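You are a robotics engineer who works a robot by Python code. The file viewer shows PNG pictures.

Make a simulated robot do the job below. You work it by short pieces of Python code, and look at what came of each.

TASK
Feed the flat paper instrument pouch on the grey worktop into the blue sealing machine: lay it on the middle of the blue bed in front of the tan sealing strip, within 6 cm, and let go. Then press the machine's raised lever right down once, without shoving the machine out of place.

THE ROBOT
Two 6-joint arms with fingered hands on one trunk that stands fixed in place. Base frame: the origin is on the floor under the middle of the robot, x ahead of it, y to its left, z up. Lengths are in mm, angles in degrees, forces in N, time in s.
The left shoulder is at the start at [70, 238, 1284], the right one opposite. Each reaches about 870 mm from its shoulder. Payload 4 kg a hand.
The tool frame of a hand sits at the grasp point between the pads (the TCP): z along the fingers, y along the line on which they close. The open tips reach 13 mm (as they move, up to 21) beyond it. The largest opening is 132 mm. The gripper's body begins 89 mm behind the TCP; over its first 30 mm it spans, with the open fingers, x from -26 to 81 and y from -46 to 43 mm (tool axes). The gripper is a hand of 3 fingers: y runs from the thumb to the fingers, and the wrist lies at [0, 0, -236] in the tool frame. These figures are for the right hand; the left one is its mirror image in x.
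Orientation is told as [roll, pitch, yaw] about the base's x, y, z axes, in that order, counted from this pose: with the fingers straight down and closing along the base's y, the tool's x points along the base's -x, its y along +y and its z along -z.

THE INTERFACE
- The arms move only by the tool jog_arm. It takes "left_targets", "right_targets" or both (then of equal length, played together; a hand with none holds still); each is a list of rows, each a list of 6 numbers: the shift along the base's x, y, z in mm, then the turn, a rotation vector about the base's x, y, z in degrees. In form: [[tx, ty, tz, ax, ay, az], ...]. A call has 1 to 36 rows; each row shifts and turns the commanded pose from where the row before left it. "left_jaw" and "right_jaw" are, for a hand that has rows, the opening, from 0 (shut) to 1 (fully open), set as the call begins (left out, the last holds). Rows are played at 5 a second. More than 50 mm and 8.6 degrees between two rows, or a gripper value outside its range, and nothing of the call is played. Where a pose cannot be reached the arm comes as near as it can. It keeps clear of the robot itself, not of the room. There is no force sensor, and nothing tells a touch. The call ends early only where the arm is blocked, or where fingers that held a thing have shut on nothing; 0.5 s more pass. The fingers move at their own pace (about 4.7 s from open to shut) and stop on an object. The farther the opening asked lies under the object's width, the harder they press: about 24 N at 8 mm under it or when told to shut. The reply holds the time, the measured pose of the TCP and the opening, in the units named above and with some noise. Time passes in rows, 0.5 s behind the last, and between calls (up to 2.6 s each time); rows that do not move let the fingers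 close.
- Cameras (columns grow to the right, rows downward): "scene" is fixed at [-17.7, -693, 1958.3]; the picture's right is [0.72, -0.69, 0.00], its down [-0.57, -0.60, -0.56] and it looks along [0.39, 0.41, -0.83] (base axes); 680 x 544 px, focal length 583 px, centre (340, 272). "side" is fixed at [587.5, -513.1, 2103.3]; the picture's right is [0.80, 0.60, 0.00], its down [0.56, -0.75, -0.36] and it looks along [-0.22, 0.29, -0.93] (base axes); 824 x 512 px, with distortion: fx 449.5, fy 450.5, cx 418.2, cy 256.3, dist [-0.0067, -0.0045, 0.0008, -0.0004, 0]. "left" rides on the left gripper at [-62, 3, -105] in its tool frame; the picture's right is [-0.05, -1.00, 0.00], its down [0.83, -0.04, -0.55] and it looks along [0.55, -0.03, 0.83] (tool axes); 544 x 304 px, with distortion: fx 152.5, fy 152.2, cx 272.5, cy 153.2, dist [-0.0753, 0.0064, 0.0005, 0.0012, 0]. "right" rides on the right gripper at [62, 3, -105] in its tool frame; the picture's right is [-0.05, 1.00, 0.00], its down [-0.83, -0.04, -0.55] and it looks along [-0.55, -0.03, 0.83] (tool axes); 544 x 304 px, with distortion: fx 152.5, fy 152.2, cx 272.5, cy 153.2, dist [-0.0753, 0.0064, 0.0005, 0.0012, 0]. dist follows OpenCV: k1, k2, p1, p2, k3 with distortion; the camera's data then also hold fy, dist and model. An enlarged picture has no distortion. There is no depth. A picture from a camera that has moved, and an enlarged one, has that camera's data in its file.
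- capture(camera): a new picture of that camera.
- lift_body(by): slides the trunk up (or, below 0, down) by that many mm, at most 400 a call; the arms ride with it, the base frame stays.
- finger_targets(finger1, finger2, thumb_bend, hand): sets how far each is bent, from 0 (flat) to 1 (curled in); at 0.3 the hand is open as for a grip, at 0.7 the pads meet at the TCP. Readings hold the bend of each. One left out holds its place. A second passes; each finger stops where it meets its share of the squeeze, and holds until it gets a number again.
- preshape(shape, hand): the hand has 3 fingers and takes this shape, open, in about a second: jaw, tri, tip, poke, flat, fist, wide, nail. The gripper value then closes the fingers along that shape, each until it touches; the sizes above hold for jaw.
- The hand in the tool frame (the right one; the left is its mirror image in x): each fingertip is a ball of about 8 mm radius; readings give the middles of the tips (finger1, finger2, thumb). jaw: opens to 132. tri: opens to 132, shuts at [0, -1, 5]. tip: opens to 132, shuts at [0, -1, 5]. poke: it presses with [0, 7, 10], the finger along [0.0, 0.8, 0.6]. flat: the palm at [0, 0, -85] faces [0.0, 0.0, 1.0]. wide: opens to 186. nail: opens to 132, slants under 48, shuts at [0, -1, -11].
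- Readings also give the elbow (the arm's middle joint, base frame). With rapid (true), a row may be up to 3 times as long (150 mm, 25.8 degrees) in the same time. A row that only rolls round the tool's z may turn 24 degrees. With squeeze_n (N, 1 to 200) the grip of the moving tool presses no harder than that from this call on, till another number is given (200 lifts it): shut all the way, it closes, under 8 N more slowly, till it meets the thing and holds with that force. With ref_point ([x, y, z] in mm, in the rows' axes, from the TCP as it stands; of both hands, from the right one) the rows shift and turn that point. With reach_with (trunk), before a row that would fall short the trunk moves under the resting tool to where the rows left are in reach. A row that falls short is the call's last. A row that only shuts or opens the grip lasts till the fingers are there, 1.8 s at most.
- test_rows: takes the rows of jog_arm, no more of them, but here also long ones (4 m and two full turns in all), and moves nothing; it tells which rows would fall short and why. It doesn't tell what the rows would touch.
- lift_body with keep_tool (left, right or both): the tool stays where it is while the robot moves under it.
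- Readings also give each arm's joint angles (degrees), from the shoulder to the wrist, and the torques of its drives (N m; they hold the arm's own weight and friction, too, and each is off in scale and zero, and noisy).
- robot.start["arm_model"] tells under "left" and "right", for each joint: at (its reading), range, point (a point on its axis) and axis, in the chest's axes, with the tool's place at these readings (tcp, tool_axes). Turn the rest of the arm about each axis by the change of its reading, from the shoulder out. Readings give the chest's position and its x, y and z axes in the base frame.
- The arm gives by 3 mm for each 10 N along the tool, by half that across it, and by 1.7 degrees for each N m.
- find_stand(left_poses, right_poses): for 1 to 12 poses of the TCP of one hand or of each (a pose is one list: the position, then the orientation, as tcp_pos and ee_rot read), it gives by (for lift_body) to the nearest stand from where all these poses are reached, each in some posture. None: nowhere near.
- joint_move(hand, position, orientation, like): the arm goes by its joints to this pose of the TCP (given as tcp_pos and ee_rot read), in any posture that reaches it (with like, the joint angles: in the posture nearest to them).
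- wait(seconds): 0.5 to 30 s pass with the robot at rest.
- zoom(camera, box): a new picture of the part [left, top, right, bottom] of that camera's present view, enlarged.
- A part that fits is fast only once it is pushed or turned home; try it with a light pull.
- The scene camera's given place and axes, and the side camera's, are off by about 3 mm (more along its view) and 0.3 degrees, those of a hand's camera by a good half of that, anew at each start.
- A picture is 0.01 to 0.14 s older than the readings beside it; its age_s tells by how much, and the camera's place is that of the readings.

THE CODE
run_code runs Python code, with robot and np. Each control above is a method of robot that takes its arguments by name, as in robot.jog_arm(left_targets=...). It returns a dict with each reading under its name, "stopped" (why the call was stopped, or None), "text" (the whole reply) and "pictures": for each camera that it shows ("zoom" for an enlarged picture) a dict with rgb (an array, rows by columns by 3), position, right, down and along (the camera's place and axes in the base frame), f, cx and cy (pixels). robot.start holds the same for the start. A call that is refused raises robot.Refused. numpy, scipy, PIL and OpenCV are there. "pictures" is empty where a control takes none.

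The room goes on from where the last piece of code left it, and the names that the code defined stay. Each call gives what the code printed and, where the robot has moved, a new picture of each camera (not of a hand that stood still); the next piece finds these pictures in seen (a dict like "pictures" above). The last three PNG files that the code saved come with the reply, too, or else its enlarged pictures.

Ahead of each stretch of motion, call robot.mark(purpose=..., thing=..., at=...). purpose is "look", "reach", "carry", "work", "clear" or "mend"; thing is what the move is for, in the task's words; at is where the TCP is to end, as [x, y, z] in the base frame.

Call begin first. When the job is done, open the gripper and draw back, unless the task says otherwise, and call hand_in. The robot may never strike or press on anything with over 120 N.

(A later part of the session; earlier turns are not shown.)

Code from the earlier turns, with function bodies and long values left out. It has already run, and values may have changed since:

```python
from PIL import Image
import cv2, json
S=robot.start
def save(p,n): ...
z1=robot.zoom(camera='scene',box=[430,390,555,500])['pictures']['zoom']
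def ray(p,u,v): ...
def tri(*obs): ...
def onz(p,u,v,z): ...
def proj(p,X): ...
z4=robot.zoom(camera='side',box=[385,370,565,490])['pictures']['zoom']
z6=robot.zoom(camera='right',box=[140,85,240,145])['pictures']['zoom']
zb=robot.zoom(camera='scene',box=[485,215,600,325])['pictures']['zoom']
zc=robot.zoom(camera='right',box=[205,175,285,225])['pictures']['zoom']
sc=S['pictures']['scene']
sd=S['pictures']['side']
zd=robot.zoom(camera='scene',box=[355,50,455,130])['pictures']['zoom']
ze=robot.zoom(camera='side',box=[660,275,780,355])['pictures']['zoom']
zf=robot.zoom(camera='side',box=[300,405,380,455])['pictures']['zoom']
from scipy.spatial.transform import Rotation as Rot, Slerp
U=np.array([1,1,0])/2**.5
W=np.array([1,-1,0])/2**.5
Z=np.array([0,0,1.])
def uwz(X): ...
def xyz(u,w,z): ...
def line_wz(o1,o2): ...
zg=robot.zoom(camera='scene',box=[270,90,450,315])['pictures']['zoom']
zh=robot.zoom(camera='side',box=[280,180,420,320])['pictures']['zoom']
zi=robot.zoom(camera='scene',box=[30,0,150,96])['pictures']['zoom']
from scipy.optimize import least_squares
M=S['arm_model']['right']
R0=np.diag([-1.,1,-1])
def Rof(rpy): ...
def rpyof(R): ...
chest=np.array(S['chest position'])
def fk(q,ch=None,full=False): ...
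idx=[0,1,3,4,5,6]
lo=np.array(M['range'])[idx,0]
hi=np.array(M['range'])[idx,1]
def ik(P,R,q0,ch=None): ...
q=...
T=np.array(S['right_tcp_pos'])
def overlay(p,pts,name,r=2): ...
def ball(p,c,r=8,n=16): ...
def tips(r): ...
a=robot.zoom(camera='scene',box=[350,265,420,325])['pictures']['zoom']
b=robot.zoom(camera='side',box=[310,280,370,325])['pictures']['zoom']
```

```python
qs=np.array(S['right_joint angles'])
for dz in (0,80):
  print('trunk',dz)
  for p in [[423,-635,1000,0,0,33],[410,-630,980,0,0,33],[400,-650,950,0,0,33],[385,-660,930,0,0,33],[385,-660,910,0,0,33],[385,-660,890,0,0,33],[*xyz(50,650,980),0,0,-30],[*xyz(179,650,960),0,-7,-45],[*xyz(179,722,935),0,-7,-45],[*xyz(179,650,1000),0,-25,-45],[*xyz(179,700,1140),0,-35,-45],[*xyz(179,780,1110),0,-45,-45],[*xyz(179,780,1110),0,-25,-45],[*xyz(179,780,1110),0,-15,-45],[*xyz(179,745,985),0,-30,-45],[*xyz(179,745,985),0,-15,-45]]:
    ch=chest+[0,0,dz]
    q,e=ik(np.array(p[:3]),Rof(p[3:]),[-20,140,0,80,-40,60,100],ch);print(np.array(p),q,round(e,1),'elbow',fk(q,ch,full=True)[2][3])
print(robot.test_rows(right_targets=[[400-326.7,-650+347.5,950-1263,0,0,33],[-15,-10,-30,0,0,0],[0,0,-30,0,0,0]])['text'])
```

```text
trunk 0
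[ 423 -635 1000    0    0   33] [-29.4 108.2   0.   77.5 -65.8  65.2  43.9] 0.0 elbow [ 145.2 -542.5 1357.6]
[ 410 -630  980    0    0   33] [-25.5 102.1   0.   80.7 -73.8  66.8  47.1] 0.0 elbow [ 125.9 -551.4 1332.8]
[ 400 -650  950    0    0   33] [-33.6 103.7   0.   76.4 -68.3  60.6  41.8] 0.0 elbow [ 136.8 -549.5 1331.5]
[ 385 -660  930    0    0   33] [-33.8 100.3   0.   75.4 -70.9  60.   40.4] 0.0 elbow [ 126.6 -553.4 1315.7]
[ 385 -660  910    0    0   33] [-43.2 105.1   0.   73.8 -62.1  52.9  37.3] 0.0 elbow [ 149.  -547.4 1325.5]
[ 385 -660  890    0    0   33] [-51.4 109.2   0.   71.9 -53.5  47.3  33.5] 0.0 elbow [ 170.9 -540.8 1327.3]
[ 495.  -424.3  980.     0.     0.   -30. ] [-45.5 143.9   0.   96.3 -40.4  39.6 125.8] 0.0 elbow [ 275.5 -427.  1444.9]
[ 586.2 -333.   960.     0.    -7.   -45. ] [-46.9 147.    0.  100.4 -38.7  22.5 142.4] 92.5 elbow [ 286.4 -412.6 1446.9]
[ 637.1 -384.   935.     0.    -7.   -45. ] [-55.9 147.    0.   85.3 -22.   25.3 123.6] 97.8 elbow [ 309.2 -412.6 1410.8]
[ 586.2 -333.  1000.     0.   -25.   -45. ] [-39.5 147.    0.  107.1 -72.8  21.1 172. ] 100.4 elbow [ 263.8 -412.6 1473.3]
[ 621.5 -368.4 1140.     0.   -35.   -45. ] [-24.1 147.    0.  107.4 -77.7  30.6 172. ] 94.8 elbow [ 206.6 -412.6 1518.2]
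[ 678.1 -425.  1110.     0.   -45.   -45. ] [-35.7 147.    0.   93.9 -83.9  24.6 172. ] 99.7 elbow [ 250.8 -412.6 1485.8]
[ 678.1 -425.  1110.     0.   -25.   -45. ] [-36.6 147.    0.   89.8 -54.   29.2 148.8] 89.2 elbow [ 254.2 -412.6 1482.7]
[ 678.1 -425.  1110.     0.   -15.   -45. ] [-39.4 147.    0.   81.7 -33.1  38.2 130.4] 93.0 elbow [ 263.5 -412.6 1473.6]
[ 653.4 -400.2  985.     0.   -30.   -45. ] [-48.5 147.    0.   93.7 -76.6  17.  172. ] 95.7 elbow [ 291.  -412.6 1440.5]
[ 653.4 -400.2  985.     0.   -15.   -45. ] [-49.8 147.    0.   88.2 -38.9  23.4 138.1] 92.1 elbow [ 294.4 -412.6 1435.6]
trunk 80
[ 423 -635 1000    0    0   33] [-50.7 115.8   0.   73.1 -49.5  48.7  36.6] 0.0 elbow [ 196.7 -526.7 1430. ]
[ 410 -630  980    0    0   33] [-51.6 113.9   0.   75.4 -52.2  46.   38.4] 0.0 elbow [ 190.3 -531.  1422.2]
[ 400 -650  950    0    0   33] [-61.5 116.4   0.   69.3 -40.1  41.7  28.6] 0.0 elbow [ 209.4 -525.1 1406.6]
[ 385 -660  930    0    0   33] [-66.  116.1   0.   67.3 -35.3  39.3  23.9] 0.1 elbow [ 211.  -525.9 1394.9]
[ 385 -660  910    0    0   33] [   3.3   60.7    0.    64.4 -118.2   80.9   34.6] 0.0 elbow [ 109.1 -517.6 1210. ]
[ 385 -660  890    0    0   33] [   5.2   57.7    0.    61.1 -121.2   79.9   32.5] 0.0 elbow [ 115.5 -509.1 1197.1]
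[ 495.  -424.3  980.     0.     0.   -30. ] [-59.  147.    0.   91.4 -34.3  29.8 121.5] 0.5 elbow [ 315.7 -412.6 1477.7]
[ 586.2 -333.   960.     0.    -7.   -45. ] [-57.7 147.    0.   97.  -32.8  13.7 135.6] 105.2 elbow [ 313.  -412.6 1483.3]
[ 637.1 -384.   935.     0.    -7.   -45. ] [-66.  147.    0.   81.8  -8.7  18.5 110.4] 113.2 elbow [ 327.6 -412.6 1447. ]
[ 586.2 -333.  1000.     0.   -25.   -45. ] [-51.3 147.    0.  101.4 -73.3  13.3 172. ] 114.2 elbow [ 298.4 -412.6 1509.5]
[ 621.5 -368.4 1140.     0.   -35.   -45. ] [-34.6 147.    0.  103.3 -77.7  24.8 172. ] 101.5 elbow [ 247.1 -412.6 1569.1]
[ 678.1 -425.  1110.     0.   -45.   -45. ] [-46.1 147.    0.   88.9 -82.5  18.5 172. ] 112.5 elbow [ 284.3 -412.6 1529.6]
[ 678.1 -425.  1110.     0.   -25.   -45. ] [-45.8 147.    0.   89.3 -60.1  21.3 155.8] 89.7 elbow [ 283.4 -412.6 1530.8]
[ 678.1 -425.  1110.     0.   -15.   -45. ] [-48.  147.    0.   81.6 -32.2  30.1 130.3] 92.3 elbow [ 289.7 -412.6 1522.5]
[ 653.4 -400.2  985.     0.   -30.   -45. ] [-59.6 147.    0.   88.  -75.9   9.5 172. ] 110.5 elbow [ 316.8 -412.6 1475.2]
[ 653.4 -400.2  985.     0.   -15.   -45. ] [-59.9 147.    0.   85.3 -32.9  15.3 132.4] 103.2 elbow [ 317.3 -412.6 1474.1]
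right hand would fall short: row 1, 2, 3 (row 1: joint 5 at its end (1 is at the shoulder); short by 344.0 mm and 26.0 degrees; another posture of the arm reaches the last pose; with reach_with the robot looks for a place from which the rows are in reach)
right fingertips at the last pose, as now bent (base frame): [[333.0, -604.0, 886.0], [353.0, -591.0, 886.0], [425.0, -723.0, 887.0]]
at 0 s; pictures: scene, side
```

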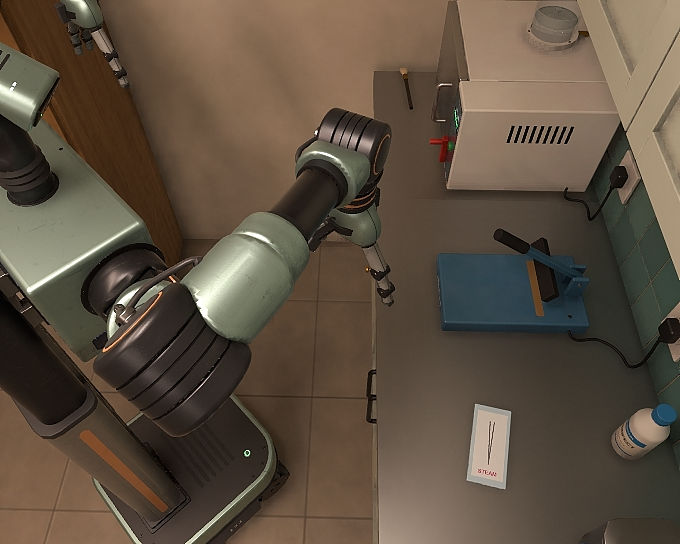

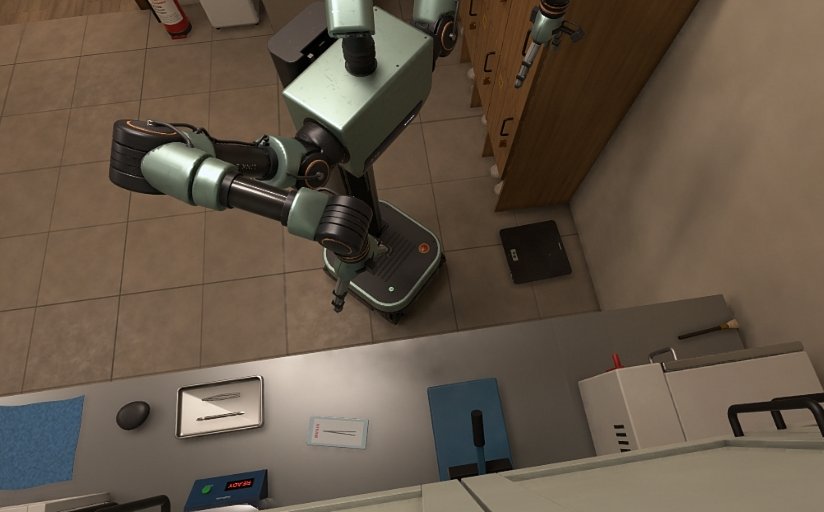

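```python
for dz in (0,60,110):
  print('trunk',dz)
  for p in [[423,-635,1000,0,0,33],[400,-650,950,0,0,33],[385,-660,950,0,0,33],[385,-660,930,0,0,33],[385,-660,890,0,0,33],[*xyz(-60,700,960),0,0,5],[*xyz(50,680,960),0,-3,-20],[*xyz(179,670,955),0,-7,-45],[*xyz(179,722,935),0,-7,-45],[*xyz(179,650,1000),0,-25,-45],[*xyz(179,700,1140),0,-45,-45],[*xyz(179,780,1110),0,-45,-45],[*xyz(179,780,1110),0,-35,-45],[*xyz(179,780,1110),0,-25,-45],[*xyz(179,745,985),0,-30,-45],[*xyz(179,745,985),0,-15,-45]]:
    ch=chest+[0,0,dz]
    q,e=ik(np.array(p[:3]),Rof(p[3:]),[20,40,0,70,30,-90,-100],ch);print(np.array(p),q,round(e,1),'elbow',fk(q,ch,full=True)[2][3])
lf=S['pictures']['left']
print('locker foot', onz(sd,498,210,0),onz(sd,470,103,0),onz(sd,572,203,0))
zh=robot.zoom(camera='side',box=[400,0,640,150])['pictures']['zoom']
```

```text
trunk 0
[ 423 -635 1000    0    0   33] [  13.7   71.7    0.    77.5   69.3  -99.6 -135. ] 0.0 elbow [ 122.9 -542.5 1194.3]
[ 400 -650  950    0    0   33] [   0.4   76.3    0.    76.3   76.5  -87.2 -136.3] 0.0 elbow [ 100.4 -549.5 1208.9]
[ 385 -660  950    0    0   33] [ -17.4   90.     0.    76.7   94.1  -73.1 -136.9] 0.0 elbow [  98.5 -558.6 1275.9]
[ 385 -660  930    0    0   33] [  -7.4   79.7    0.    75.4   81.8  -80.3 -137.6] 0.0 elbow [  92.2 -553.4 1223.9]
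[ 385 -660  890    0    0   33] [  -2.1   70.8    0.    71.9   72.3  -82.2 -140.2] 0.0 elbow [  96.1 -540.8 1178.3]
[ 452.5 -537.4  960.     0.     0.     5. ] [  15.5   57.9    0.    89.5   57.8 -105.2  -95.4] 0.0 elbow [ 144.3 -509.8 1128.8]
[ 516.2 -445.5  960.     0.    -3.   -20. ] [  27.    36.4    0.    91.2   35.6 -115.   -69.7] 1.3 elbow [ 213.8 -428.3 1068.5]
[ 600.3 -347.2  955.     0.    -7.   -45. ] [  39.2   12.6    0.    79.8    6.  -113.9  -49.9] 0.0 elbow [ 290.9 -308.2 1061.4]
[ 637.1 -384.   935.     0.    -7.   -45. ] [  45.8   14.9    0.    63.3    6.5 -104.2  -53.3] 0.0 elbow [ 313.  -320.4 1090.5]
[ 586.2 -333.  1000.     0.   -25.   -45. ] [  31.     4.8    0.   100.7  -13.8 -112.6  -54.3] 0.0 elbow [ 260.3 -264.9 1026.6]
[ 621.5 -368.4 1140.     0.   -45.   -45. ] [  40.9    2.6    0.   105.1  -29.  -108.2  -64.9] 0.0 elbow [ 302.2 -252.6 1062.4]
[ 678.1 -425.  1110.     0.   -45.   -45. ] [ 44.3  11.1   0.   89.2 -19.1 -97.1 -59.1] 0.0 elbow [ 311.3 -300.1 1081. ]
[ 678.1 -425.  1110.     0.   -35.   -45. ] [  50.9   13.3    0.    81.5  -12.2 -104.1  -59.3] 0.0 elbow [ 331.  -311.7 1111.4]
[ 678.1 -425.  1110.     0.   -25.   -45. ] [  57.8   15.     0.    71.4   -6.  -109.   -59.3] 0.0 elbow [ 348.1 -321.  1145.5]
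[ 653.4 -400.2  985.     0.   -30.   -45. ] [ 37.3  11.7   0.   83.3  -9.5 -97.6 -53.5] 0.0 elbow [ 284.1 -303.2 1053.4]
[ 653.4 -400.2  985.     0.   -15.   -45. ] [  47.2   14.9    0.    69.1    1.6 -105.   -54.4] 0.0 elbow [ 317.8 -320.8 1096.7]
trunk 60
[ 423 -635 1000    0    0   33] [  10.9   66.4    0.    74.6   64.5  -94.5 -137.1] 0.0 elbow [ 123.7 -531.8 1224.5]
[ 400 -650  950    0    0   33] [   3.5   66.5    0.    71.5   66.6  -86.2 -140. ] 0.0 elbow [ 107.8 -532.2 1219.4]
[ 385 -660  950    0    0   33] [  -2.1   70.8    0.    71.9   72.3  -82.2 -140.2] 0.0 elbow [  96.1 -540.8 1238.3]
[ 385 -660  930    0    0   33] [  -0.2   67.2    0.    69.7   68.5  -82.2 -141.8] 0.0 elbow [  99.6 -533.5 1220.4]
[ 385 -660  890    0    0   33] [   3.4   60.7    0.    64.4   61.8  -81.  -145.4] 0.0 elbow [ 109.2 -517.6 1190. ]
[ 452.5 -537.4  960.     0.     0.     5. ] [ 12.3  52.8   0.   85.4  52.1 -99.6 -98.7] 0.0 elbow [ 140.7 -493.5 1162. ]
[ 516.2 -445.5  960.     0.    -3.   -20. ] [  22.7   33.6    0.    87.1   32.  -107.4  -72.1] 0.0 elbow [ 200.7 -415.8 1110.3]
[ 600.3 -347.2  955.     0.    -7.   -45. ] [  35.2   11.9    0.    75.2    5.5 -105.4  -49.7] 0.0 elbow [ 275.3 -304.2 1105.8]
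[ 637.1 -384.   935.     0.    -7.   -45. ] [ 43.3  14.    0.   56.9   6.1 -95.3 -53.4] 0.0 elbow [ 305.1 -315.8 1139.1]
[ 586.2 -333.  1000.     0.   -25.   -45. ] [  25.3    4.5    0.    97.3  -13.3 -104.   -51.7] 0.0 elbow [ 234.  -263.2 1068.9]
[ 621.5 -368.4 1140.     0.   -45.   -45. ] [  33.1    2.6    0.   104.8  -28.  -101.3  -60.6] 0.0 elbow [ 270.  -252.5 1092.9]
[ 678.1 -425.  1110.     0.   -45.   -45. ] [ 38.   10.9   0.   87.9 -19.1 -90.5 -55.5] 0.0 elbow [ 287.6 -298.9 1115.5]
[ 678.1 -425.  1110.     0.   -35.   -45. ] [ 44.4  13.2   0.   81.1 -11.5 -97.8 -56.4] 0.0 elbow [ 309.8 -311.3 1142.9]
[ 678.1 -425.  1110.     0.   -25.   -45. ] [  51.2   15.     0.    71.7   -4.8 -103.2  -57.1] 0.0 elbow [ 330.2 -321.3 1174.6]
[ 653.4 -400.2  985.     0.   -30.   -45. ] [ 33.1  11.    0.   78.9  -9.9 -89.3 -51.1] 0.0 elbow [ 267.1 -299.4 1097.8]
[ 653.4 -400.2  985.     0.   -15.   -45. ] [ 43.2  14.3   0.   65.    1.6 -96.9 -53.5] 0.0 elbow [ 304.7 -317.4 1139.2]
trunk 110
[ 423 -635 1000    0    0   33] [  10.8   60.8    0.    70.3   59.   -90.9 -140.1] 0.0 elbow [ 128.8 -517.8 1246.7]
[ 400 -650  950    0    0   33] [   6.5   59.3    0.    65.4   59.2  -83.8 -144.1] 0.0 elbow [ 118.2 -513.8 1235.6]
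[ 385 -660  950    0    0   33] [   2.5   62.2    0.    65.9   63.4  -81.4 -144.5] 0.0 elbow [ 106.4 -521.7 1247. ]
[ 385 -660  930    0    0   33] [   4.3   59.2    0.    62.8   60.3  -80.5 -146.5] 0.0 elbow [ 112.2 -513.4 1233.4]
[ 385 -660  890    0    0   33] [   8.4   53.5    0.    55.3   54.5  -77.7 -150.9] 0.0 elbow [ 127.4 -496.  1210.8]
[ 452.5 -537.4  960.     0.     0.     5. ] [  11.4   47.9    0.    80.3   46.9  -94.8 -102.2] 0.0 elbow [ 141.8 -476.1 1190.2]
[ 516.2 -445.5  960.     0.    -3.   -20. ] [  20.4   31.     0.    82.    28.9 -100.6  -74.4] 0.0 elbow [ 193.8 -403.3 1147.8]
[ 600.3 -347.2  955.     0.    -7.   -45. ] [ 33.1  11.1   0.   69.4   4.9 -97.6 -49.8] 0.0 elbow [ 267.1 -300.  1147.9]
[ 637.1 -384.   935.     0.    -7.   -45. ] [ 43.   13.1   0.   48.4   5.4 -86.6 -53.6] 0.0 elbow [ 304.8 -311.  1187. ]
[ 586.2 -333.  1000.     0.   -25.   -45. ] [ 21.8   4.2   0.   92.9 -13.3 -96.3 -49.6] 0.0 elbow [ 216.7 -261.4 1109.2]
[ 621.5 -368.4 1140.     0.   -45.   -45. ] [ 27.5   2.5   0.  103.1 -27.7 -94.9 -56.9] 0.0 elbow [ 244.5 -252.  1124.6]
[ 678.1 -425.  1110.     0.   -45.   -45. ] [ 33.7  10.5   0.   85.2 -19.6 -84.2 -52.4] 0.0 elbow [ 270.1 -296.6 1149.5]
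[ 678.1 -425.  1110.     0.   -35.   -45. ] [ 39.9  12.8   0.   79.2 -11.4 -91.8 -54.1] 0.0 elbow [ 293.6 -309.4 1174.5]
[ 678.1 -425.  1110.     0.   -25.   -45. ] [ 46.7  14.8   0.   70.3  -4.3 -97.5 -55.4] 0.0 elbow [ 316.3 -320.  1204.4]
[ 653.4 -400.2  985.     0.   -30.   -45. ] [ 30.9  10.3   0.   73.3 -10.7 -81.7 -49.1] 0.0 elbow [ 257.7 -295.4 1139.6]
[ 653.4 -400.2  985.     0.   -15.   -45. ] [ 41.2  13.6   0.   59.4   1.2 -89.4 -52.9] 0.0 elbow [ 298.1 -313.3 1180.4]
locker foot [276.5 602.3   0. ] [-231.9 1087.7    0. ] [566.9 870.8   0. ]
at 0 s; pictures: 029_zoom.png
```

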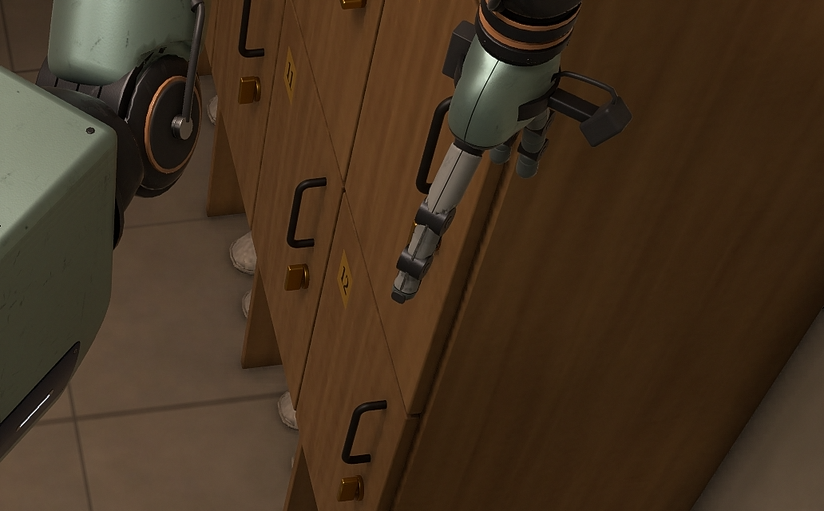

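```python
ch=chest+[0,0,70]
PC=np.array([423.3,-635.3,880]);A=np.array([np.cos(np.radians(33)),np.sin(np.radians(33)),0]);B=np.cross(Z,A)
G=PC-48*A
print(G)
for zt in (960,990):
  qg,e=ik(np.array([G[0],G[1],zt]),Rof([0,0,33]),[20,40,0,70,30,-90,-100],ch);print(qg,e)
  for s in np.linspace(0,1,11):
    p,r,pts=fk(qs+(qg-qs)*s,ch,True)
    p0=fk(qs,ch)[0];p1=fk(qg,ch)[0];d=(p1-p0)/np.linalg.norm(p1-p0)
    print(round(s,1),uwz(p),uwz(pts[5]),uwz(pts[3]),round(np.linalg.norm(np.cross(p-p0,d))))
print('bottle',uwz(onz(sc,628,443,875)),'cleaner',uwz(onz(sd,268,470,950)),uwz(onz(sc,590,535,1050)))
```

```text
[ 383.  -661.4  880. ]
[  -2.9   71.4    0.    71.9   73.1  -81.6 -140.3] 4.033967680833791e-13
0.0 [ -15.8  476.  1334.6] [ -16.   475.6 1571. ] [-297.4  332.3 1596.9] 0
0.1 [  76.9  488.4 1357.4] [ -26.5  512.5 1568.7] [-305.9  363.  1572.9] 85
0.2 [ 144.4  526.9 1412.8] [ -39.8  550.9 1559.1] [-312.7  390.5 1545.1] 161
0.3 [ 171.1  599.4 1474.6] [ -55.4  589.7 1541.5] [-317.9  414.4 1514. ] 240
0.4 [ 152.1  699.2 1512.5] [ -73.1  627.3 1515.4] [-321.7  434.1 1480. ] 322
0.5 [  94.   806.1 1502.1] [ -92.4  662.3 1480.7] [-324.1  449.3 1443.7] 386
0.6 [  12.7  893.1 1434.6] [-112.8  692.8 1437.5] [-325.1  459.7 1405.8] 408
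0.7 [ -71.6  935.3 1319.6] [-134.   717.3 1386.4] [-324.7  465.  1366.9] 371
0.8 [-140.5  919.2 1182. ] [-155.4  734.  1328.2] [-323.1  465.2 1327.7] 276
0.9 [-182.7  847.6 1053.2] [-176.5  741.5 1264.4] [-320.2  460.2 1288.8] 143
1.0 [-196.9  738.6  960. ] [-196.9  738.6 1196.4] [-316.1  450.2 1251. ] 0
[  -6.9   78.     0.    74.6   80.2  -80.2 -138.2] 6.820173814486667e-13
0.0 [ -15.8  476.  1334.6] [ -16.   475.6 1571. ] [-297.4  332.3 1596.9] 0
0.1 [  76.5  484.7 1355. ] [ -24.2  511.2 1567.2] [-303.5  361.8 1575.7] 83
0.2 [ 145.5  520.3 1407. ] [ -35.   548.1 1557.1] [-308.6  388.4 1551.1] 158
0.3 [ 176.1  590.3 1465.7] [ -48.3  585.3 1539.9] [-312.8  411.6 1523.4] 236
0.4 [ 162.4  688.1 1502. ] [ -64.   621.4 1515.3] [-316.3  431.1 1493.1] 315
0.5 [ 109.6  793.6 1492.9] [ -81.9  655.3 1483.3] [-319.2  446.5 1460.6] 376
0.6 [  31.5  879.9 1430. ] [-101.8  685.3 1443.9] [-321.4  457.5 1426.5] 394
0.7 [ -52.8  922.7 1322.7] [-123.6  710.  1397.7] [-323.1  463.9 1391.3] 356
0.8 [-125.5  908.8 1194.6] [-146.9  727.9 1345.3] [-324.3  465.6 1355.6] 263
0.9 [-174.4  841.5 1075.3] [-171.5  737.9 1287.7] [-325.   462.6 1319.9] 135
1.0 [-196.9  738.6  990. ] [-196.9  738.6 1226.4] [-325.2  454.9 1284.9] 0
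bottle [-138.3 1008.2  875. ] cleaner [-305.1  809.7  950. ] [-333.3  833.9 1050. ]
at 0 s; pictures: none, as the robot has not moved
```

```python
def show(r):
    print({k:r[k] for k in r if k.startswith('right_') or k in('stopped','time','chest position')})
P1=np.array([400,-565,1000.])
qg,e=ik(P1,Rof([0,0,20]),[20,40,0,70,30,-90,-100],ch);print(qg,e)
robot.mark(purpose='reach',thing='paper instrument pouch',at=[383,-661,895])
r=robot.lift_body(by=70);show(r)
try:
    r=robot.joint_move(hand='right',position=P1.tolist(),orientation=[0,0,20],like=qg.tolist());print(r['text'])
except robot.Refused as ex: print('refused',ex)
```

```text
[ -11.    80.7    0.    93.5   80.1  -79.6 -106.5] 4.467673583931265e-12
{'stopped': None, 'time': 1.4, 'right_tcp_pos': [327.3, -347.6, 1333.0], 'right_ee_rot': [0.2, 0.2, -0.1], 'right_opening': 131.9, 'right_shape': 'jaw', 'right_bend': [0.3, 0.3, 0.3], 'right_fingertips': [[12.3, 73.7, 5.1], [-11.6, 73.7, 4.9], [-0.4, -75.5, 4.1]], 'right_joint angles': [17.5, 139.7, 0.0, 123.9, -38.6, 81.0, 111.4], 'right_joint torques': [3.23, 8.11, -0.02, -4.76, 0.12, 0.06, -0.1], 'right_elbow': [23.8, -443.9, 1596.8], 'chest position': [2.2, 0.3, 1353.7]}
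time: 9.8
left_tcp_pos: [313.3, 326.2, 1332.3]
left_ee_rot: [0.0, 0.0, 0.0]
left_opening: 131.7
left_shape: jaw
left_bend: [0.3, 0.3, 0.3]
left_fingertips: [[-11.5, 74.1, 5.1], [12.3, 73.7, 4.6], [0.1, -74.9, 3.3]]
left_joint angles: [18.9, 144.5, 0.0, 127.3, -34.1, 78.0, -68.9]
left_joint torques: [2.75, 6.33, -0.1, -4.83, 0.01, 0.07, -0.11]
left_elbow: [15.3, 425.3, 1612.5]
right_tcp_pos: [400.6, -564.4, 999.7]
right_ee_rot: [0.1, 0.0, 19.6]
right_opening: 132.0
right_shape: jaw
right_bend: [0.3, 0.3, 0.3]
right_fingertips: [[12.3, 73.7, 5.1], [-11.6, 73.7, 4.9], [-0.4, -75.5, 4.1]]
right_joint angles: [-12.8, 82.8, 0.0, 93.8, 82.0, -77.6, -105.9]
right_joint torques: [6.0, 15.98, -0.03, 0.94, 0.13, 0.07, 0.01]
right_elbow: [86.8, -555.4, 1308.4]
trunk travel left (down, up): [-800.0, 140.0]
chest position: [2.1, -0.9, 1353.7]
chest axes: [[1.0, 0.0, -0.0013], [0.0, 1.0, 0.0006], [0.0013, -0.0006, 1.0]]
at 10 s; pictures: scene, right, left, side
```

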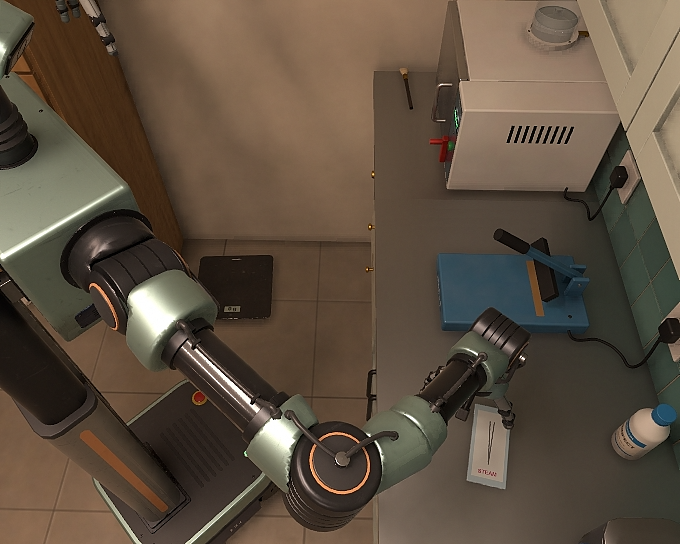

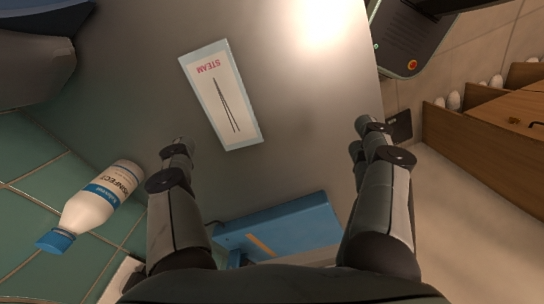

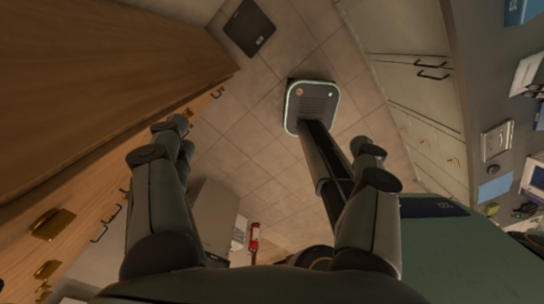

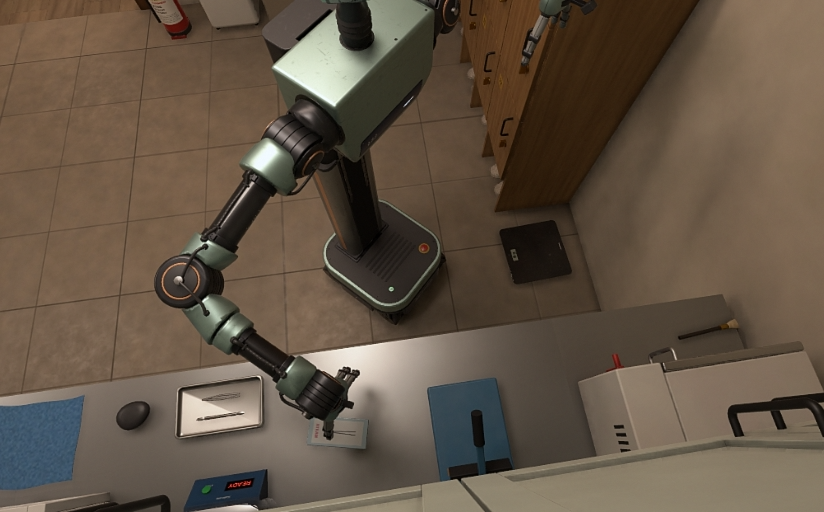

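```python
r1=r;seen1=dict(seen)
h1=robot.zoom(camera='right',box=[165,32,275,156])['pictures']['zoom']
h2=robot.zoom(camera='right',box=[198,108,288,158])['pictures']['zoom']
h3=robot.zoom(camera='right',box=[160,33,250,83])['pictures']['zoom']
h4=robot.zoom(camera='right',box=[195,180,355,270])['pictures']['zoom']
def up(p,n,s=2,box=None):
    im=Image.fromarray(np.asarray(p['rgb']).astype(np.uint8))
    if box: im=im.crop(box)
    im.resize((im.width*s,im.height*s),Image.BICUBIC).save(n)
up(h2,'a.png');up(h3,'b.png');up(h4,'c.png')
```

```text
at 10 s; pictures: a.png, b.png, c.png
```

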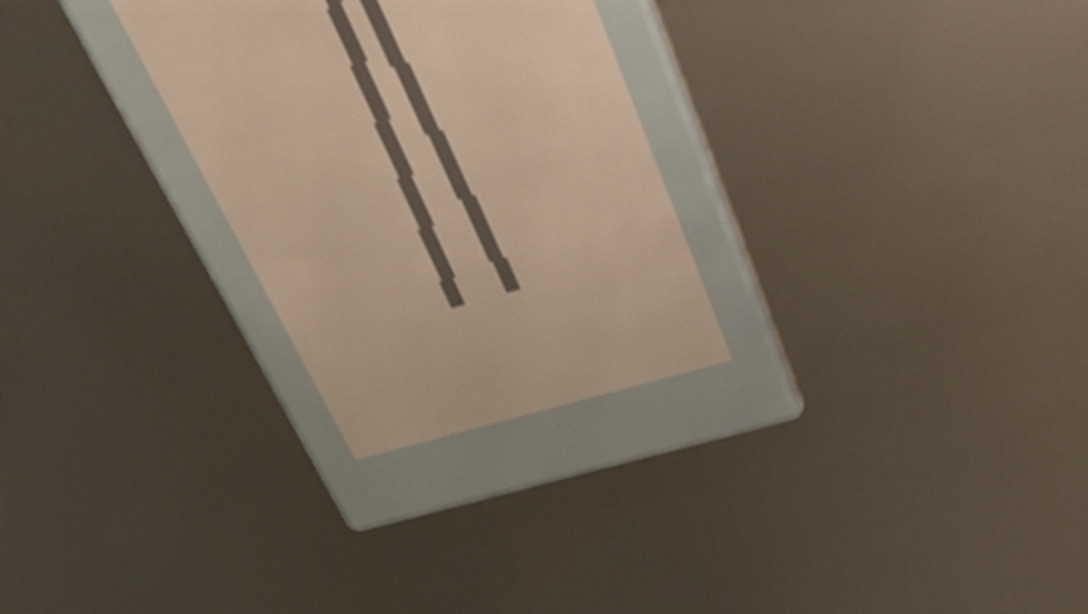

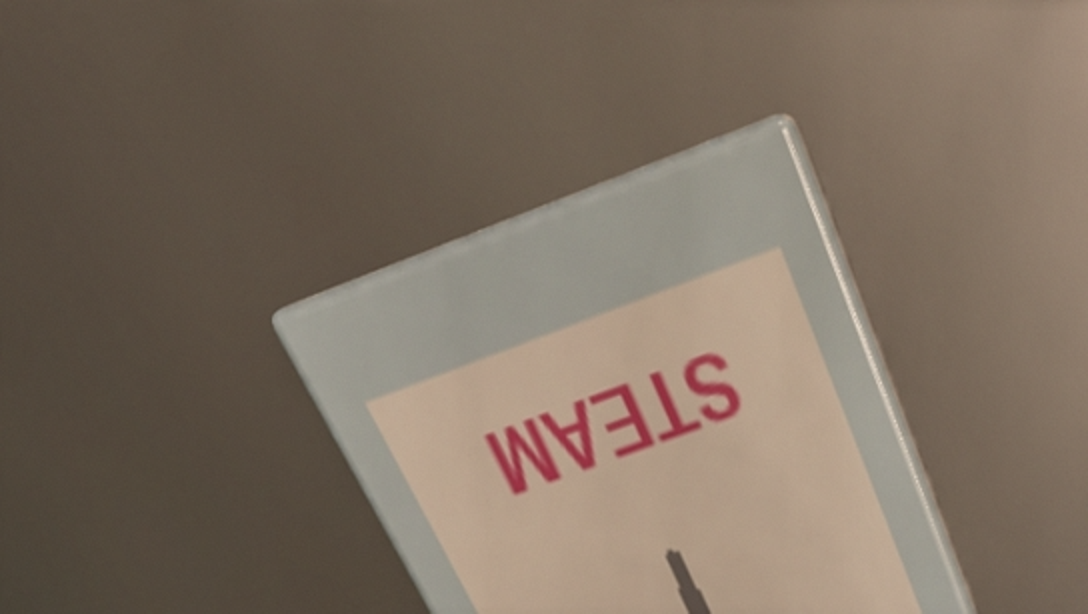

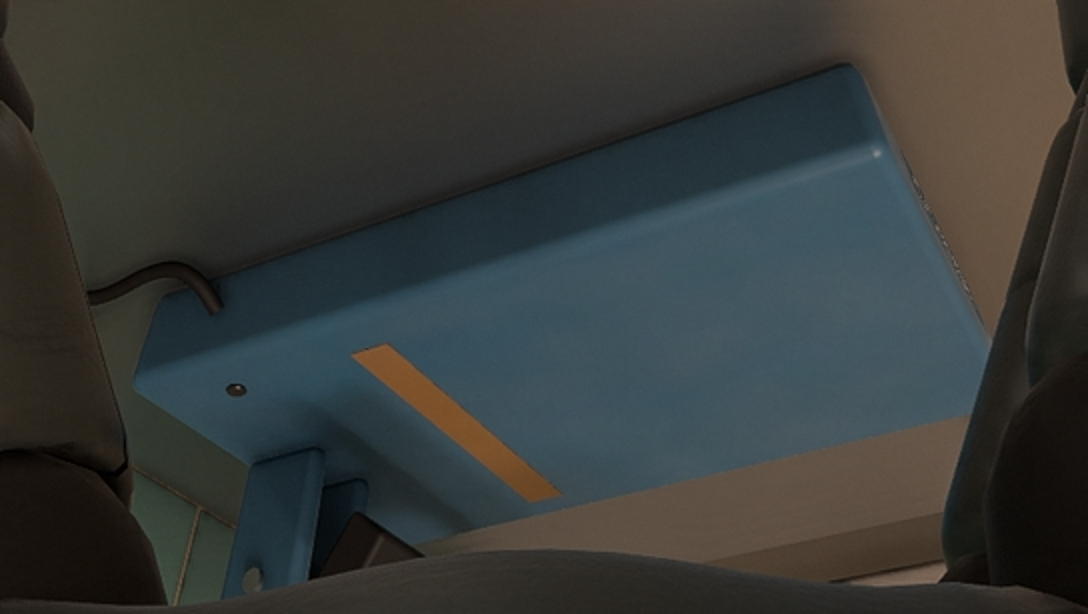

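```python
obs={
'p1':[('sc',z1,269,97),('sd',zf,655.5,173),('h',zi,391,222),('h',h2,731.5/2,360/2)],
'p2':[('sc',z1,416,129),('sd',zf,630.5,418),('h',zi,332,271),('h',h2,356/2,459.5/2)],
'p3':[('sc',z1,390.5,456),('sd',zf,117,382),('h',zi,152,108),('h',h3,366/2,402/2)],
'p4':[('sc',z1,235,419),('sd',zf,150.5,138),('h',zi,211,47),('h',h3,780/2,247/2)],
's1':[('sc',zb,310.5,500),('sd',z4,293,419),('h',zc,196,35),('h',h4,387/2,344/2)],
's2':[('sc',zb,349.5,500),('sd',z4,297,449),('h',zc,184,47),('h',h4,351/2,353/2)],
's3':[('sc',zb,259.5,226),('h',zc,354,126),('h',h4,563/2,495/2)],
'lamp':[('sc',zb,476,502),('h',zc,143,86),('h',h4,236/2,390/2)],
'piv':[('sc',zb,524,351),('h',zc,173,176),('h',h4,251/2,578/2)],
'end':[('sc',zb,121,95),('h',zc,357,238),('sd',z4,417.5,181)],
}
fixed=[(tips(S)[2],[('sc',a,357,315),('sd',b,393,318)])]
def pert(p,d,hand):
    q=dict(p);C=np.array([p['right'],p['down'],p['along']]).T
    q['position']=np.array(p['position'])+C@d[:3];C2=C@Rot.from_rotvec(np.radians(d[3:])).as_matrix()
    q['right'],q['down'],q['along']=C2.T;return q
def BA(fixed):
    names=list(obs);X0=np.array([tri(*[o[1:] for o in obs[n]])[0] for n in names])
    ci={'sc':0,'sd':1,'h':2}
    sig=np.array([[3,3,5,.3,.3,.3]]*2+[[1.7,1.7,2,.17,.17,.17]])
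    def f(x):
        D=x[:18].reshape(3,6);X=x[18:].reshape(-1,3);res=list((D/sig).ravel())
        for P,ol,s in [(X[i],obs[n],.4) for i,n in enumerate(names)]+[(P,ol,1.2) for P,ol in fixed]:
            for c,p,u,v in ol:
                q=pert(p,D[ci[c]],c=='h');res+=list((proj(q,P)-[u,v])*((P-q['position'])@q['along'])/p['f']/s)
        return np.array(res)
    s=least_squares(f,np.r_[np.zeros(18),X0.ravel()]);cov=np.linalg.inv(s.jac.T@s.jac)
    print('cost',s.cost);print(s.x[:18].reshape(3,6).round(2).tolist())
    X=s.x[18:].reshape(-1,3);sg=np.sqrt(np.diag(cov))[18:].reshape(-1,3)
    for n,P,g in zip(names,X,sg): print(n,P,uwz(P),g)
    return dict(zip(names,X)),s.x[:18].reshape(3,6)
BA([]);X,D=BA(fixed)
PC=np.mean([X[k] for k in('p1','p2','p3','p4')],0);A=X['p1']+X['p2']-X['p3']-X['p4'];A[2]=0;A/=np.linalg.norm(A);B=np.cross(Z,A)
print(PC,np.degrees(np.arctan2(A[1],A[0])))
for p,uv in [(h2,(200,253)),(h2,(751,260)),(h2,(580,474)),(h3,(360,482)),(h3,(889,380)),(h3,(520,215))]:
    q=pert(p,D[2],1);P=onz(q,uv[0]/2,uv[1]/2,PC[2]);d=ray(q,uv[0]/2,uv[1]/2)[1];print(uv,round((P-PC)@A,1),round((P-PC)@B,1),round(d@A/d[2],2),round(d@B/d[2],2))
```

```text
cost 73802.39596955017
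[[-9.14, -251.83, 101.48, 10.63, -0.42, 6.9], [-183.07, -151.76, -136.93, 2.94, 26.3, -1.43], [154.36, 322.04, -3.78, -0.81, 19.26, 16.89]]
p1 [ 679.  -256.  1073.8] [ 299.1  661.2 1073.8] [1.1 0.6 1.6]
p2 [ 674.5 -301.5 1096.2] [ 263.7  690.2 1096.2] [1.1 0.6 1.6]
p3 [ 544.5 -366.3 1229.9] [ 126.   644.1 1229.9] [0.9 0.6 1.3]
p4 [ 539.2 -343.5 1229.2] [ 138.4  624.1 1229.2] [0.9 0.6 1.3]
s1 [ 969.8 -218.5 1054.2] [ 531.2  840.3 1054.2] [1.  0.6 1.3]
s2 [ 985.8 -229.8 1044.3] [ 534.6  859.6 1044.3] [1.1 0.6 1.3]
s3 [1076.7 -129.2 1098.2] [ 670.   852.7 1098.2] [1.2 0.8 1.2]
lamp [1073.4 -264.4  990.8] [572.1 945.9 990.8] [1.3 0.7 1.5]
piv [1092.6 -264.9 1072.1] [ 585.3  959.9 1072.1] [1.2 0.8 1.3]
end [ 824.5 -176.9 1369.9] [ 457.9  708.1 1369.9] [1.4 0.6 1.5]
cost 116121.92564543211
[[-22.38, -59.44, 353.11, 15.04, 4.31, -6.02], [-329.56, -136.07, 325.61, -10.42, 34.86, -17.26], [108.29, 242.11, 99.45, -5.43, 24.6, 16.04]]
p1 [ 659.9 -324.2 1040.3] [ 237.4  695.9 1040.3] [1.2 0.7 1.6]
p2 [ 641.6 -361.9 1077.5] [ 197.8  709.6 1077.5] [1.3 0.6 1.7]
p3 [ 532.7 -410.7 1185.6] [  86.2  667.1 1185.6] [0.9 0.5 1.2]
p4 [ 535.9 -394.7 1168.5] [  99.9  658.  1168.5] [0.9 0.5 1.2]
s1 [1036.6 -210.4  940.7] [584.2 881.7 940.7] [1.2 0.7 1.2]
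s2 [1063.7 -217.8  926.5] [598.2 906.2 926.5] [1.2 0.7 1.2]
s3 [1091.4 -129.6 1025. ] [ 680.1  863.3 1025. ] [1.3 0.8 1.1]
lamp [1167.7 -247.3  876.5] [ 650.8 1000.6  876.5] [1.5 0.8 1.3]
piv [1155.4 -253.4  976.8] [637.8 996.2 976.8] [1.3 0.8 1.2]
end [ 655.1 -246.3 1338.2] [ 289.1  637.4 1338.2] [2.  0.6 1.6]
[ 592.5 -372.9 1118. ] 27.103392735962235
(200, 253) -28.7 -12.4 -0.55 -0.01
(751, 260) -22.7 0.1 -0.7 -0.34
(580, 474) -18.5 -6.0 -0.81 -0.18
(360, 482) -43.0 -13.1 -0.17 0.01
(889, 380) -42.4 -2.2 -0.18 -0.28
(520, 215) -46.4 -8.4 -0.08 -0.12
at 10 s; pictures: none, as the robot has not moved
```

```python
for k,uv in zip(('p1','p2','p3','p4'),[(382,210),(332,253),(179,114),(229,63)]): obs[k][2]=('h',z6,*uv)
BA([]);X,D=BA(fixed)
PC=np.mean([X[k] for k in('p1','p2','p3','p4')],0);A=X['p1']+X['p2']-X['p3']-X['p4'];A[2]=0;A/=np.linalg.norm(A);B=np.cross(Z,A)
print(PC,np.degrees(np.arctan2(A[1],A[0])))
for p,uv in [(h2,(200,253)),(h2,(751,260)),(h2,(580,474)),(h3,(360,482)),(h3,(889,380)),(h3,(520,215))]:
    q=pert(p,D[2],1);P=onz(q,uv[0]/2,uv[1]/2,PC[2]);d=ray(q,uv[0]/2,uv[1]/2)[1];print(uv,round((P-PC)@A,1),round((P-PC)@B,1),round(d@A/d[2],2),round(d@B/d[2],2))
def rect(p,C,A,B,ra,rb,s):
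    aa,bb=np.meshgrid(np.arange(-ra,ra,1/s),-np.arange(-rb,rb,1/s))
    P=C+aa[...,None]*A+bb[...,None]*B-p['position']
    u=p['f']*(P@p['right'])/(P@p['along'])+p['cx']-.5;v=p['f']*(P@p['down'])/(P@p['along'])+p['cy']-.5
    return cv2.remap(np.asarray(p['rgb']).astype(np.uint8),u.astype('f4'),v.astype('f4'),cv2.INTER_CUBIC)
ims=[rect(pert(p,D[c],1),PC,A,B,85,45,5) for p,c in [(h2,2),(h3,2),(z6,2),(zf,1)]]
Image.fromarray(np.vstack([np.hstack(ims[:2]),np.hstack(ims[2:])])).save('a.png')
for im,a0 in zip(ims,(40,-50,0,0)):
    pr=im[:,int((85+a0)*5)-20:int((85+a0)*5)+20].astype(float).mean(1);g=np.abs(np.gradient(pr,axis=0)).sum(1)
    pk=[i for i in range(2,len(g)-2) if g[i]==g[i-2:i+3].max() and g[i]>6];print([round(45-i/5,1) for i in pk])
```

```text
cost 15.710755790539205
[[-2.25, -0.83, -6.63, 0.06, -0.18, 0.21], [-1.18, -0.44, -2.63, 0.35, -0.05, -0.0], [-0.41, -0.94, 0.98, 0.23, 0.24, 0.05]]
p1 [ 455.7 -573.2  881.5] [-83.1 727.5 881.5] [1.3 1.3 1.9]
p2 [ 487.  -620.6  881.4] [-94.5 783.2 881.4] [1.3 1.3 1.9]
p3 [ 380.2 -689.9  881.7] [-219.   756.7  881.7] [1.3 1.4 2. ]
p4 [ 349.4 -642.4  882.8] [-207.1  701.3  882.8] [1.3 1.4 2.1]
s1 [ 686.6 -533.   916.6] [108.6 862.4 916.6] [1.3 1.2 1.9]
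s2 [ 697.8 -544.1  916.1] [108.7 878.1 916.1] [1.3 1.2 1.9]
s3 [ 785.2 -433.9  916.8] [248.4 862.1 916.8] [1.3 1.3 2. ]
lamp [ 735.  -581.3  916.5] [108.7 930.7 916.5] [1.4 1.3 1.9]
piv [ 779.7 -558.7  959.9] [156.2 946.4 959.9] [1.4 1.3 1.9]
end [ 658.9 -405.5 1097.1] [ 179.2  752.7 1097.1] [1.2 1.2 1.9]
cost 17.234888303471582
[[-0.75, -1.69, -6.28, 0.1, -0.2, 0.28], [-0.32, -0.18, -2.49, 0.33, -0.02, 0.06], [-0.59, 0.37, 1.18, 0.2, 0.28, 0.12]]
p1 [ 456.9 -572.8  882.2] [-82.  728.1 882.2] [1.  1.  1.7]
p2 [ 488.1 -620.2  882.1] [-93.5 783.7 882.1] [1.  1.  1.8]
p3 [ 381.3 -689.4  882.3] [-217.8  757.1  882.3] [1.  1.  1.8]
p4 [ 350.6 -641.8  883.5] [-205.9  701.8  883.5] [1.  1.  1.9]
s1 [ 687.6 -532.8  917.4] [109.5 863.  917.4] [1.  1.  1.7]
s2 [ 698.8 -543.9  916.9] [109.5 878.8 916.9] [1.  1.  1.7]
s3 [ 786.3 -433.9  917.7] [249.2 862.8 917.7] [1.1 1.1 1.8]
lamp [ 736.  -581.1  917.2] [109.5 931.3 917.2] [1.2 1.1 1.7]
piv [ 780.7 -558.7  960.6] [157.  947.1 960.6] [1.1 1.1 1.7]
end [ 660.1 -405.6 1097.9] [ 180.   753.6 1097.9] [0.9 1.  1.7]
[ 419.2 -631.1  882.5] 32.97882658389818
(200, 253) 28.7 -33.9 -0.31 0.52
(751, 260) 50.1 35.6 -0.41 0.21
(580, 474) 74.6 1.5 -0.52 0.36
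(360, 482) -56.2 -34.1 0.07 0.52
(889, 380) -47.6 35.1 0.03 0.21
(520, 215) -74.8 0.4 0.16 0.37
[35.6, 34.6, 33.6, 28.4, 4.4, 2.4, -3.0, -5.0, -28.2, -34.2]
[35.4, 34.2, 33.4, 28.2, 16.2, 15.0, 12.6, 11.2, 10.4, 8.2, 7.0, 4.8, 3.8, 2.6, -1.0, -3.8, -4.8, -5.8, -6.8, -9.4, -10.4, -12.0, -13.2, -14.8, -16.0, -28.2, -34.2]
[38.2, 36.8, 34.6, 33.4, 28.2, 3.8, 2.4, 0.6, -1.2, -3.0, -4.6, -28.2, -32.6, -34.0, -35.4]
[35.2, 33.4, 28.4, 2.6, 0.6, -1.0, -3.0, -28.4, -34.6, -35.4, -36.2]
at 10 s; pictures: a.png
```

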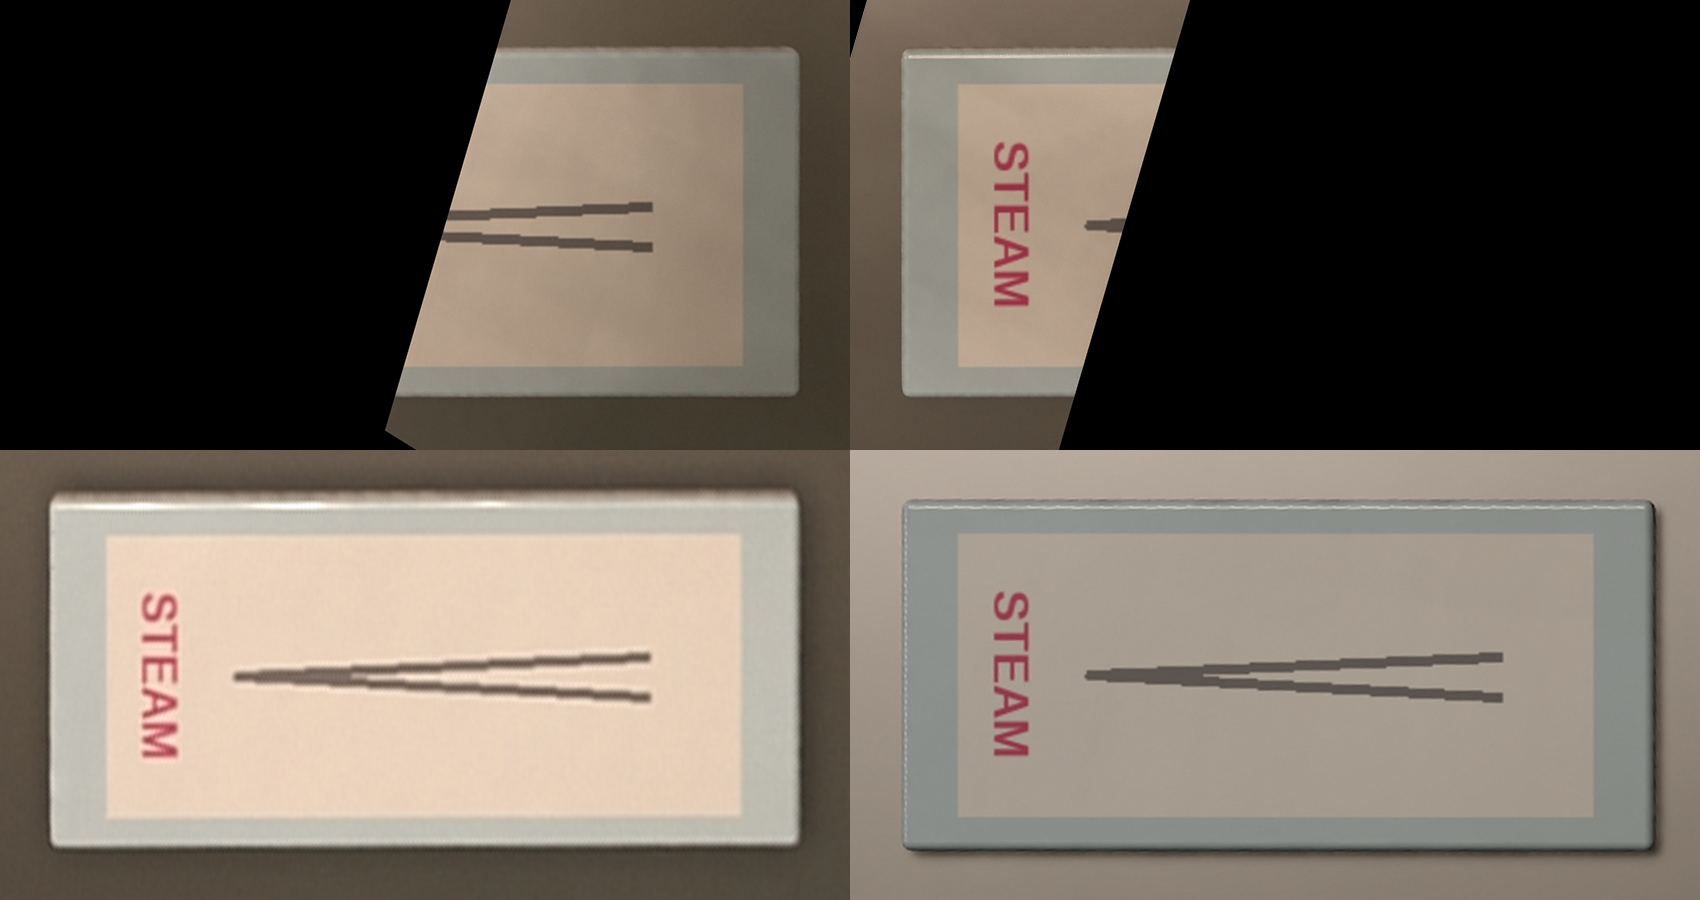

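```python
cur={'P':P1.copy(),'R':Rof([0,0,20])}
def rows_of(poses,start=None):
    P,R=(cur['P'],cur['R']) if start is None else start;rows=[]
    for P2,R2 in poses:
        rows.append([*map(float,P2-P),*map(float,np.degrees(Rot.from_matrix(R2@R.T).as_rotvec()))]);P,R=P2,R2
    return rows
def bez(ctrl,R2,n,ease=True,start=None):
    from math import comb
    P0,Ra=(cur['P'],cur['R']) if start is None else start
    C=[P0]+[np.array(c,float) for c in ctrl];m=len(C)-1;rv=Rot.from_matrix(R2@Ra.T).as_rotvec();out=[]
    for i in range(1,n+1):
        s=i/n
        if ease: s=.35*s+.65*(3*s*s-2*s**3)
        out.append((sum(comb(m,k)*s**k*(1-s)**(m-k)*C[k] for k in range(m+1)),Rot.from_rotvec(rv*s).as_matrix()@Ra))
    return out
def play(poses,**kw):
    r=robot.jog_arm(right_targets=rows_of(poses),**kw);cur['P'],cur['R']=poses[-1];show(r);print('cmd',cur['P'],rpyof(cur['R']));return r
G=PC-48*A
ps=bez([[G[0]+8,G[1]+10,955],[G[0],G[1],912]],Rof([0,0,33]),9)
t=robot.test_rows(right_targets=rows_of(ps));print(t['text'])
if 'fall short' not in t['text']:
    robot.mark(purpose='reach',thing='paper instrument pouch',at=[float(G[0]),float(G[1]),899])
    r=play(ps,right_jaw=0.63)
    g1=robot.zoom(camera='right',box=[172,70,372,230])['pictures']['zoom'];up(g1,'a.png')
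```

```text
every row is in reach
right fingertips at the last pose, as now bent (base frame): [[329.0, -601.0, 907.0], [349.0, -588.0, 907.0], [420.0, -720.0, 908.0]]
{'stopped': None, 'time': 12.1, 'right_tcp_pos': [378.3, -656.5, 911.6], 'right_ee_rot': [0.1, 0.1, 33.0], 'right_opening': 83.1, 'right_shape': 'jaw', 'right_bend': [0.45, 0.45, 0.45], 'right_fingertips': [[12.0, 49.2, 5.2], [-11.2, 49.2, 5.1], [-0.3, -49.9, 4.0]], 'right_joint angles': [-1.5, 65.0, 0.0, 68.7, 67.1, -79.8, -142.6], 'right_joint torques': [6.0, 16.96, -0.05, 2.52, 0.16, 0.09, 0.05], 'right_elbow': [94.1, -527.9, 1217.9], 'chest position': [2.2, -1.2, 1353.7]}
cmd [ 378.9 -657.2  912. ] [ 0.  0. 33.]
at 12 s; pictures: scene, right, side, a.png
```

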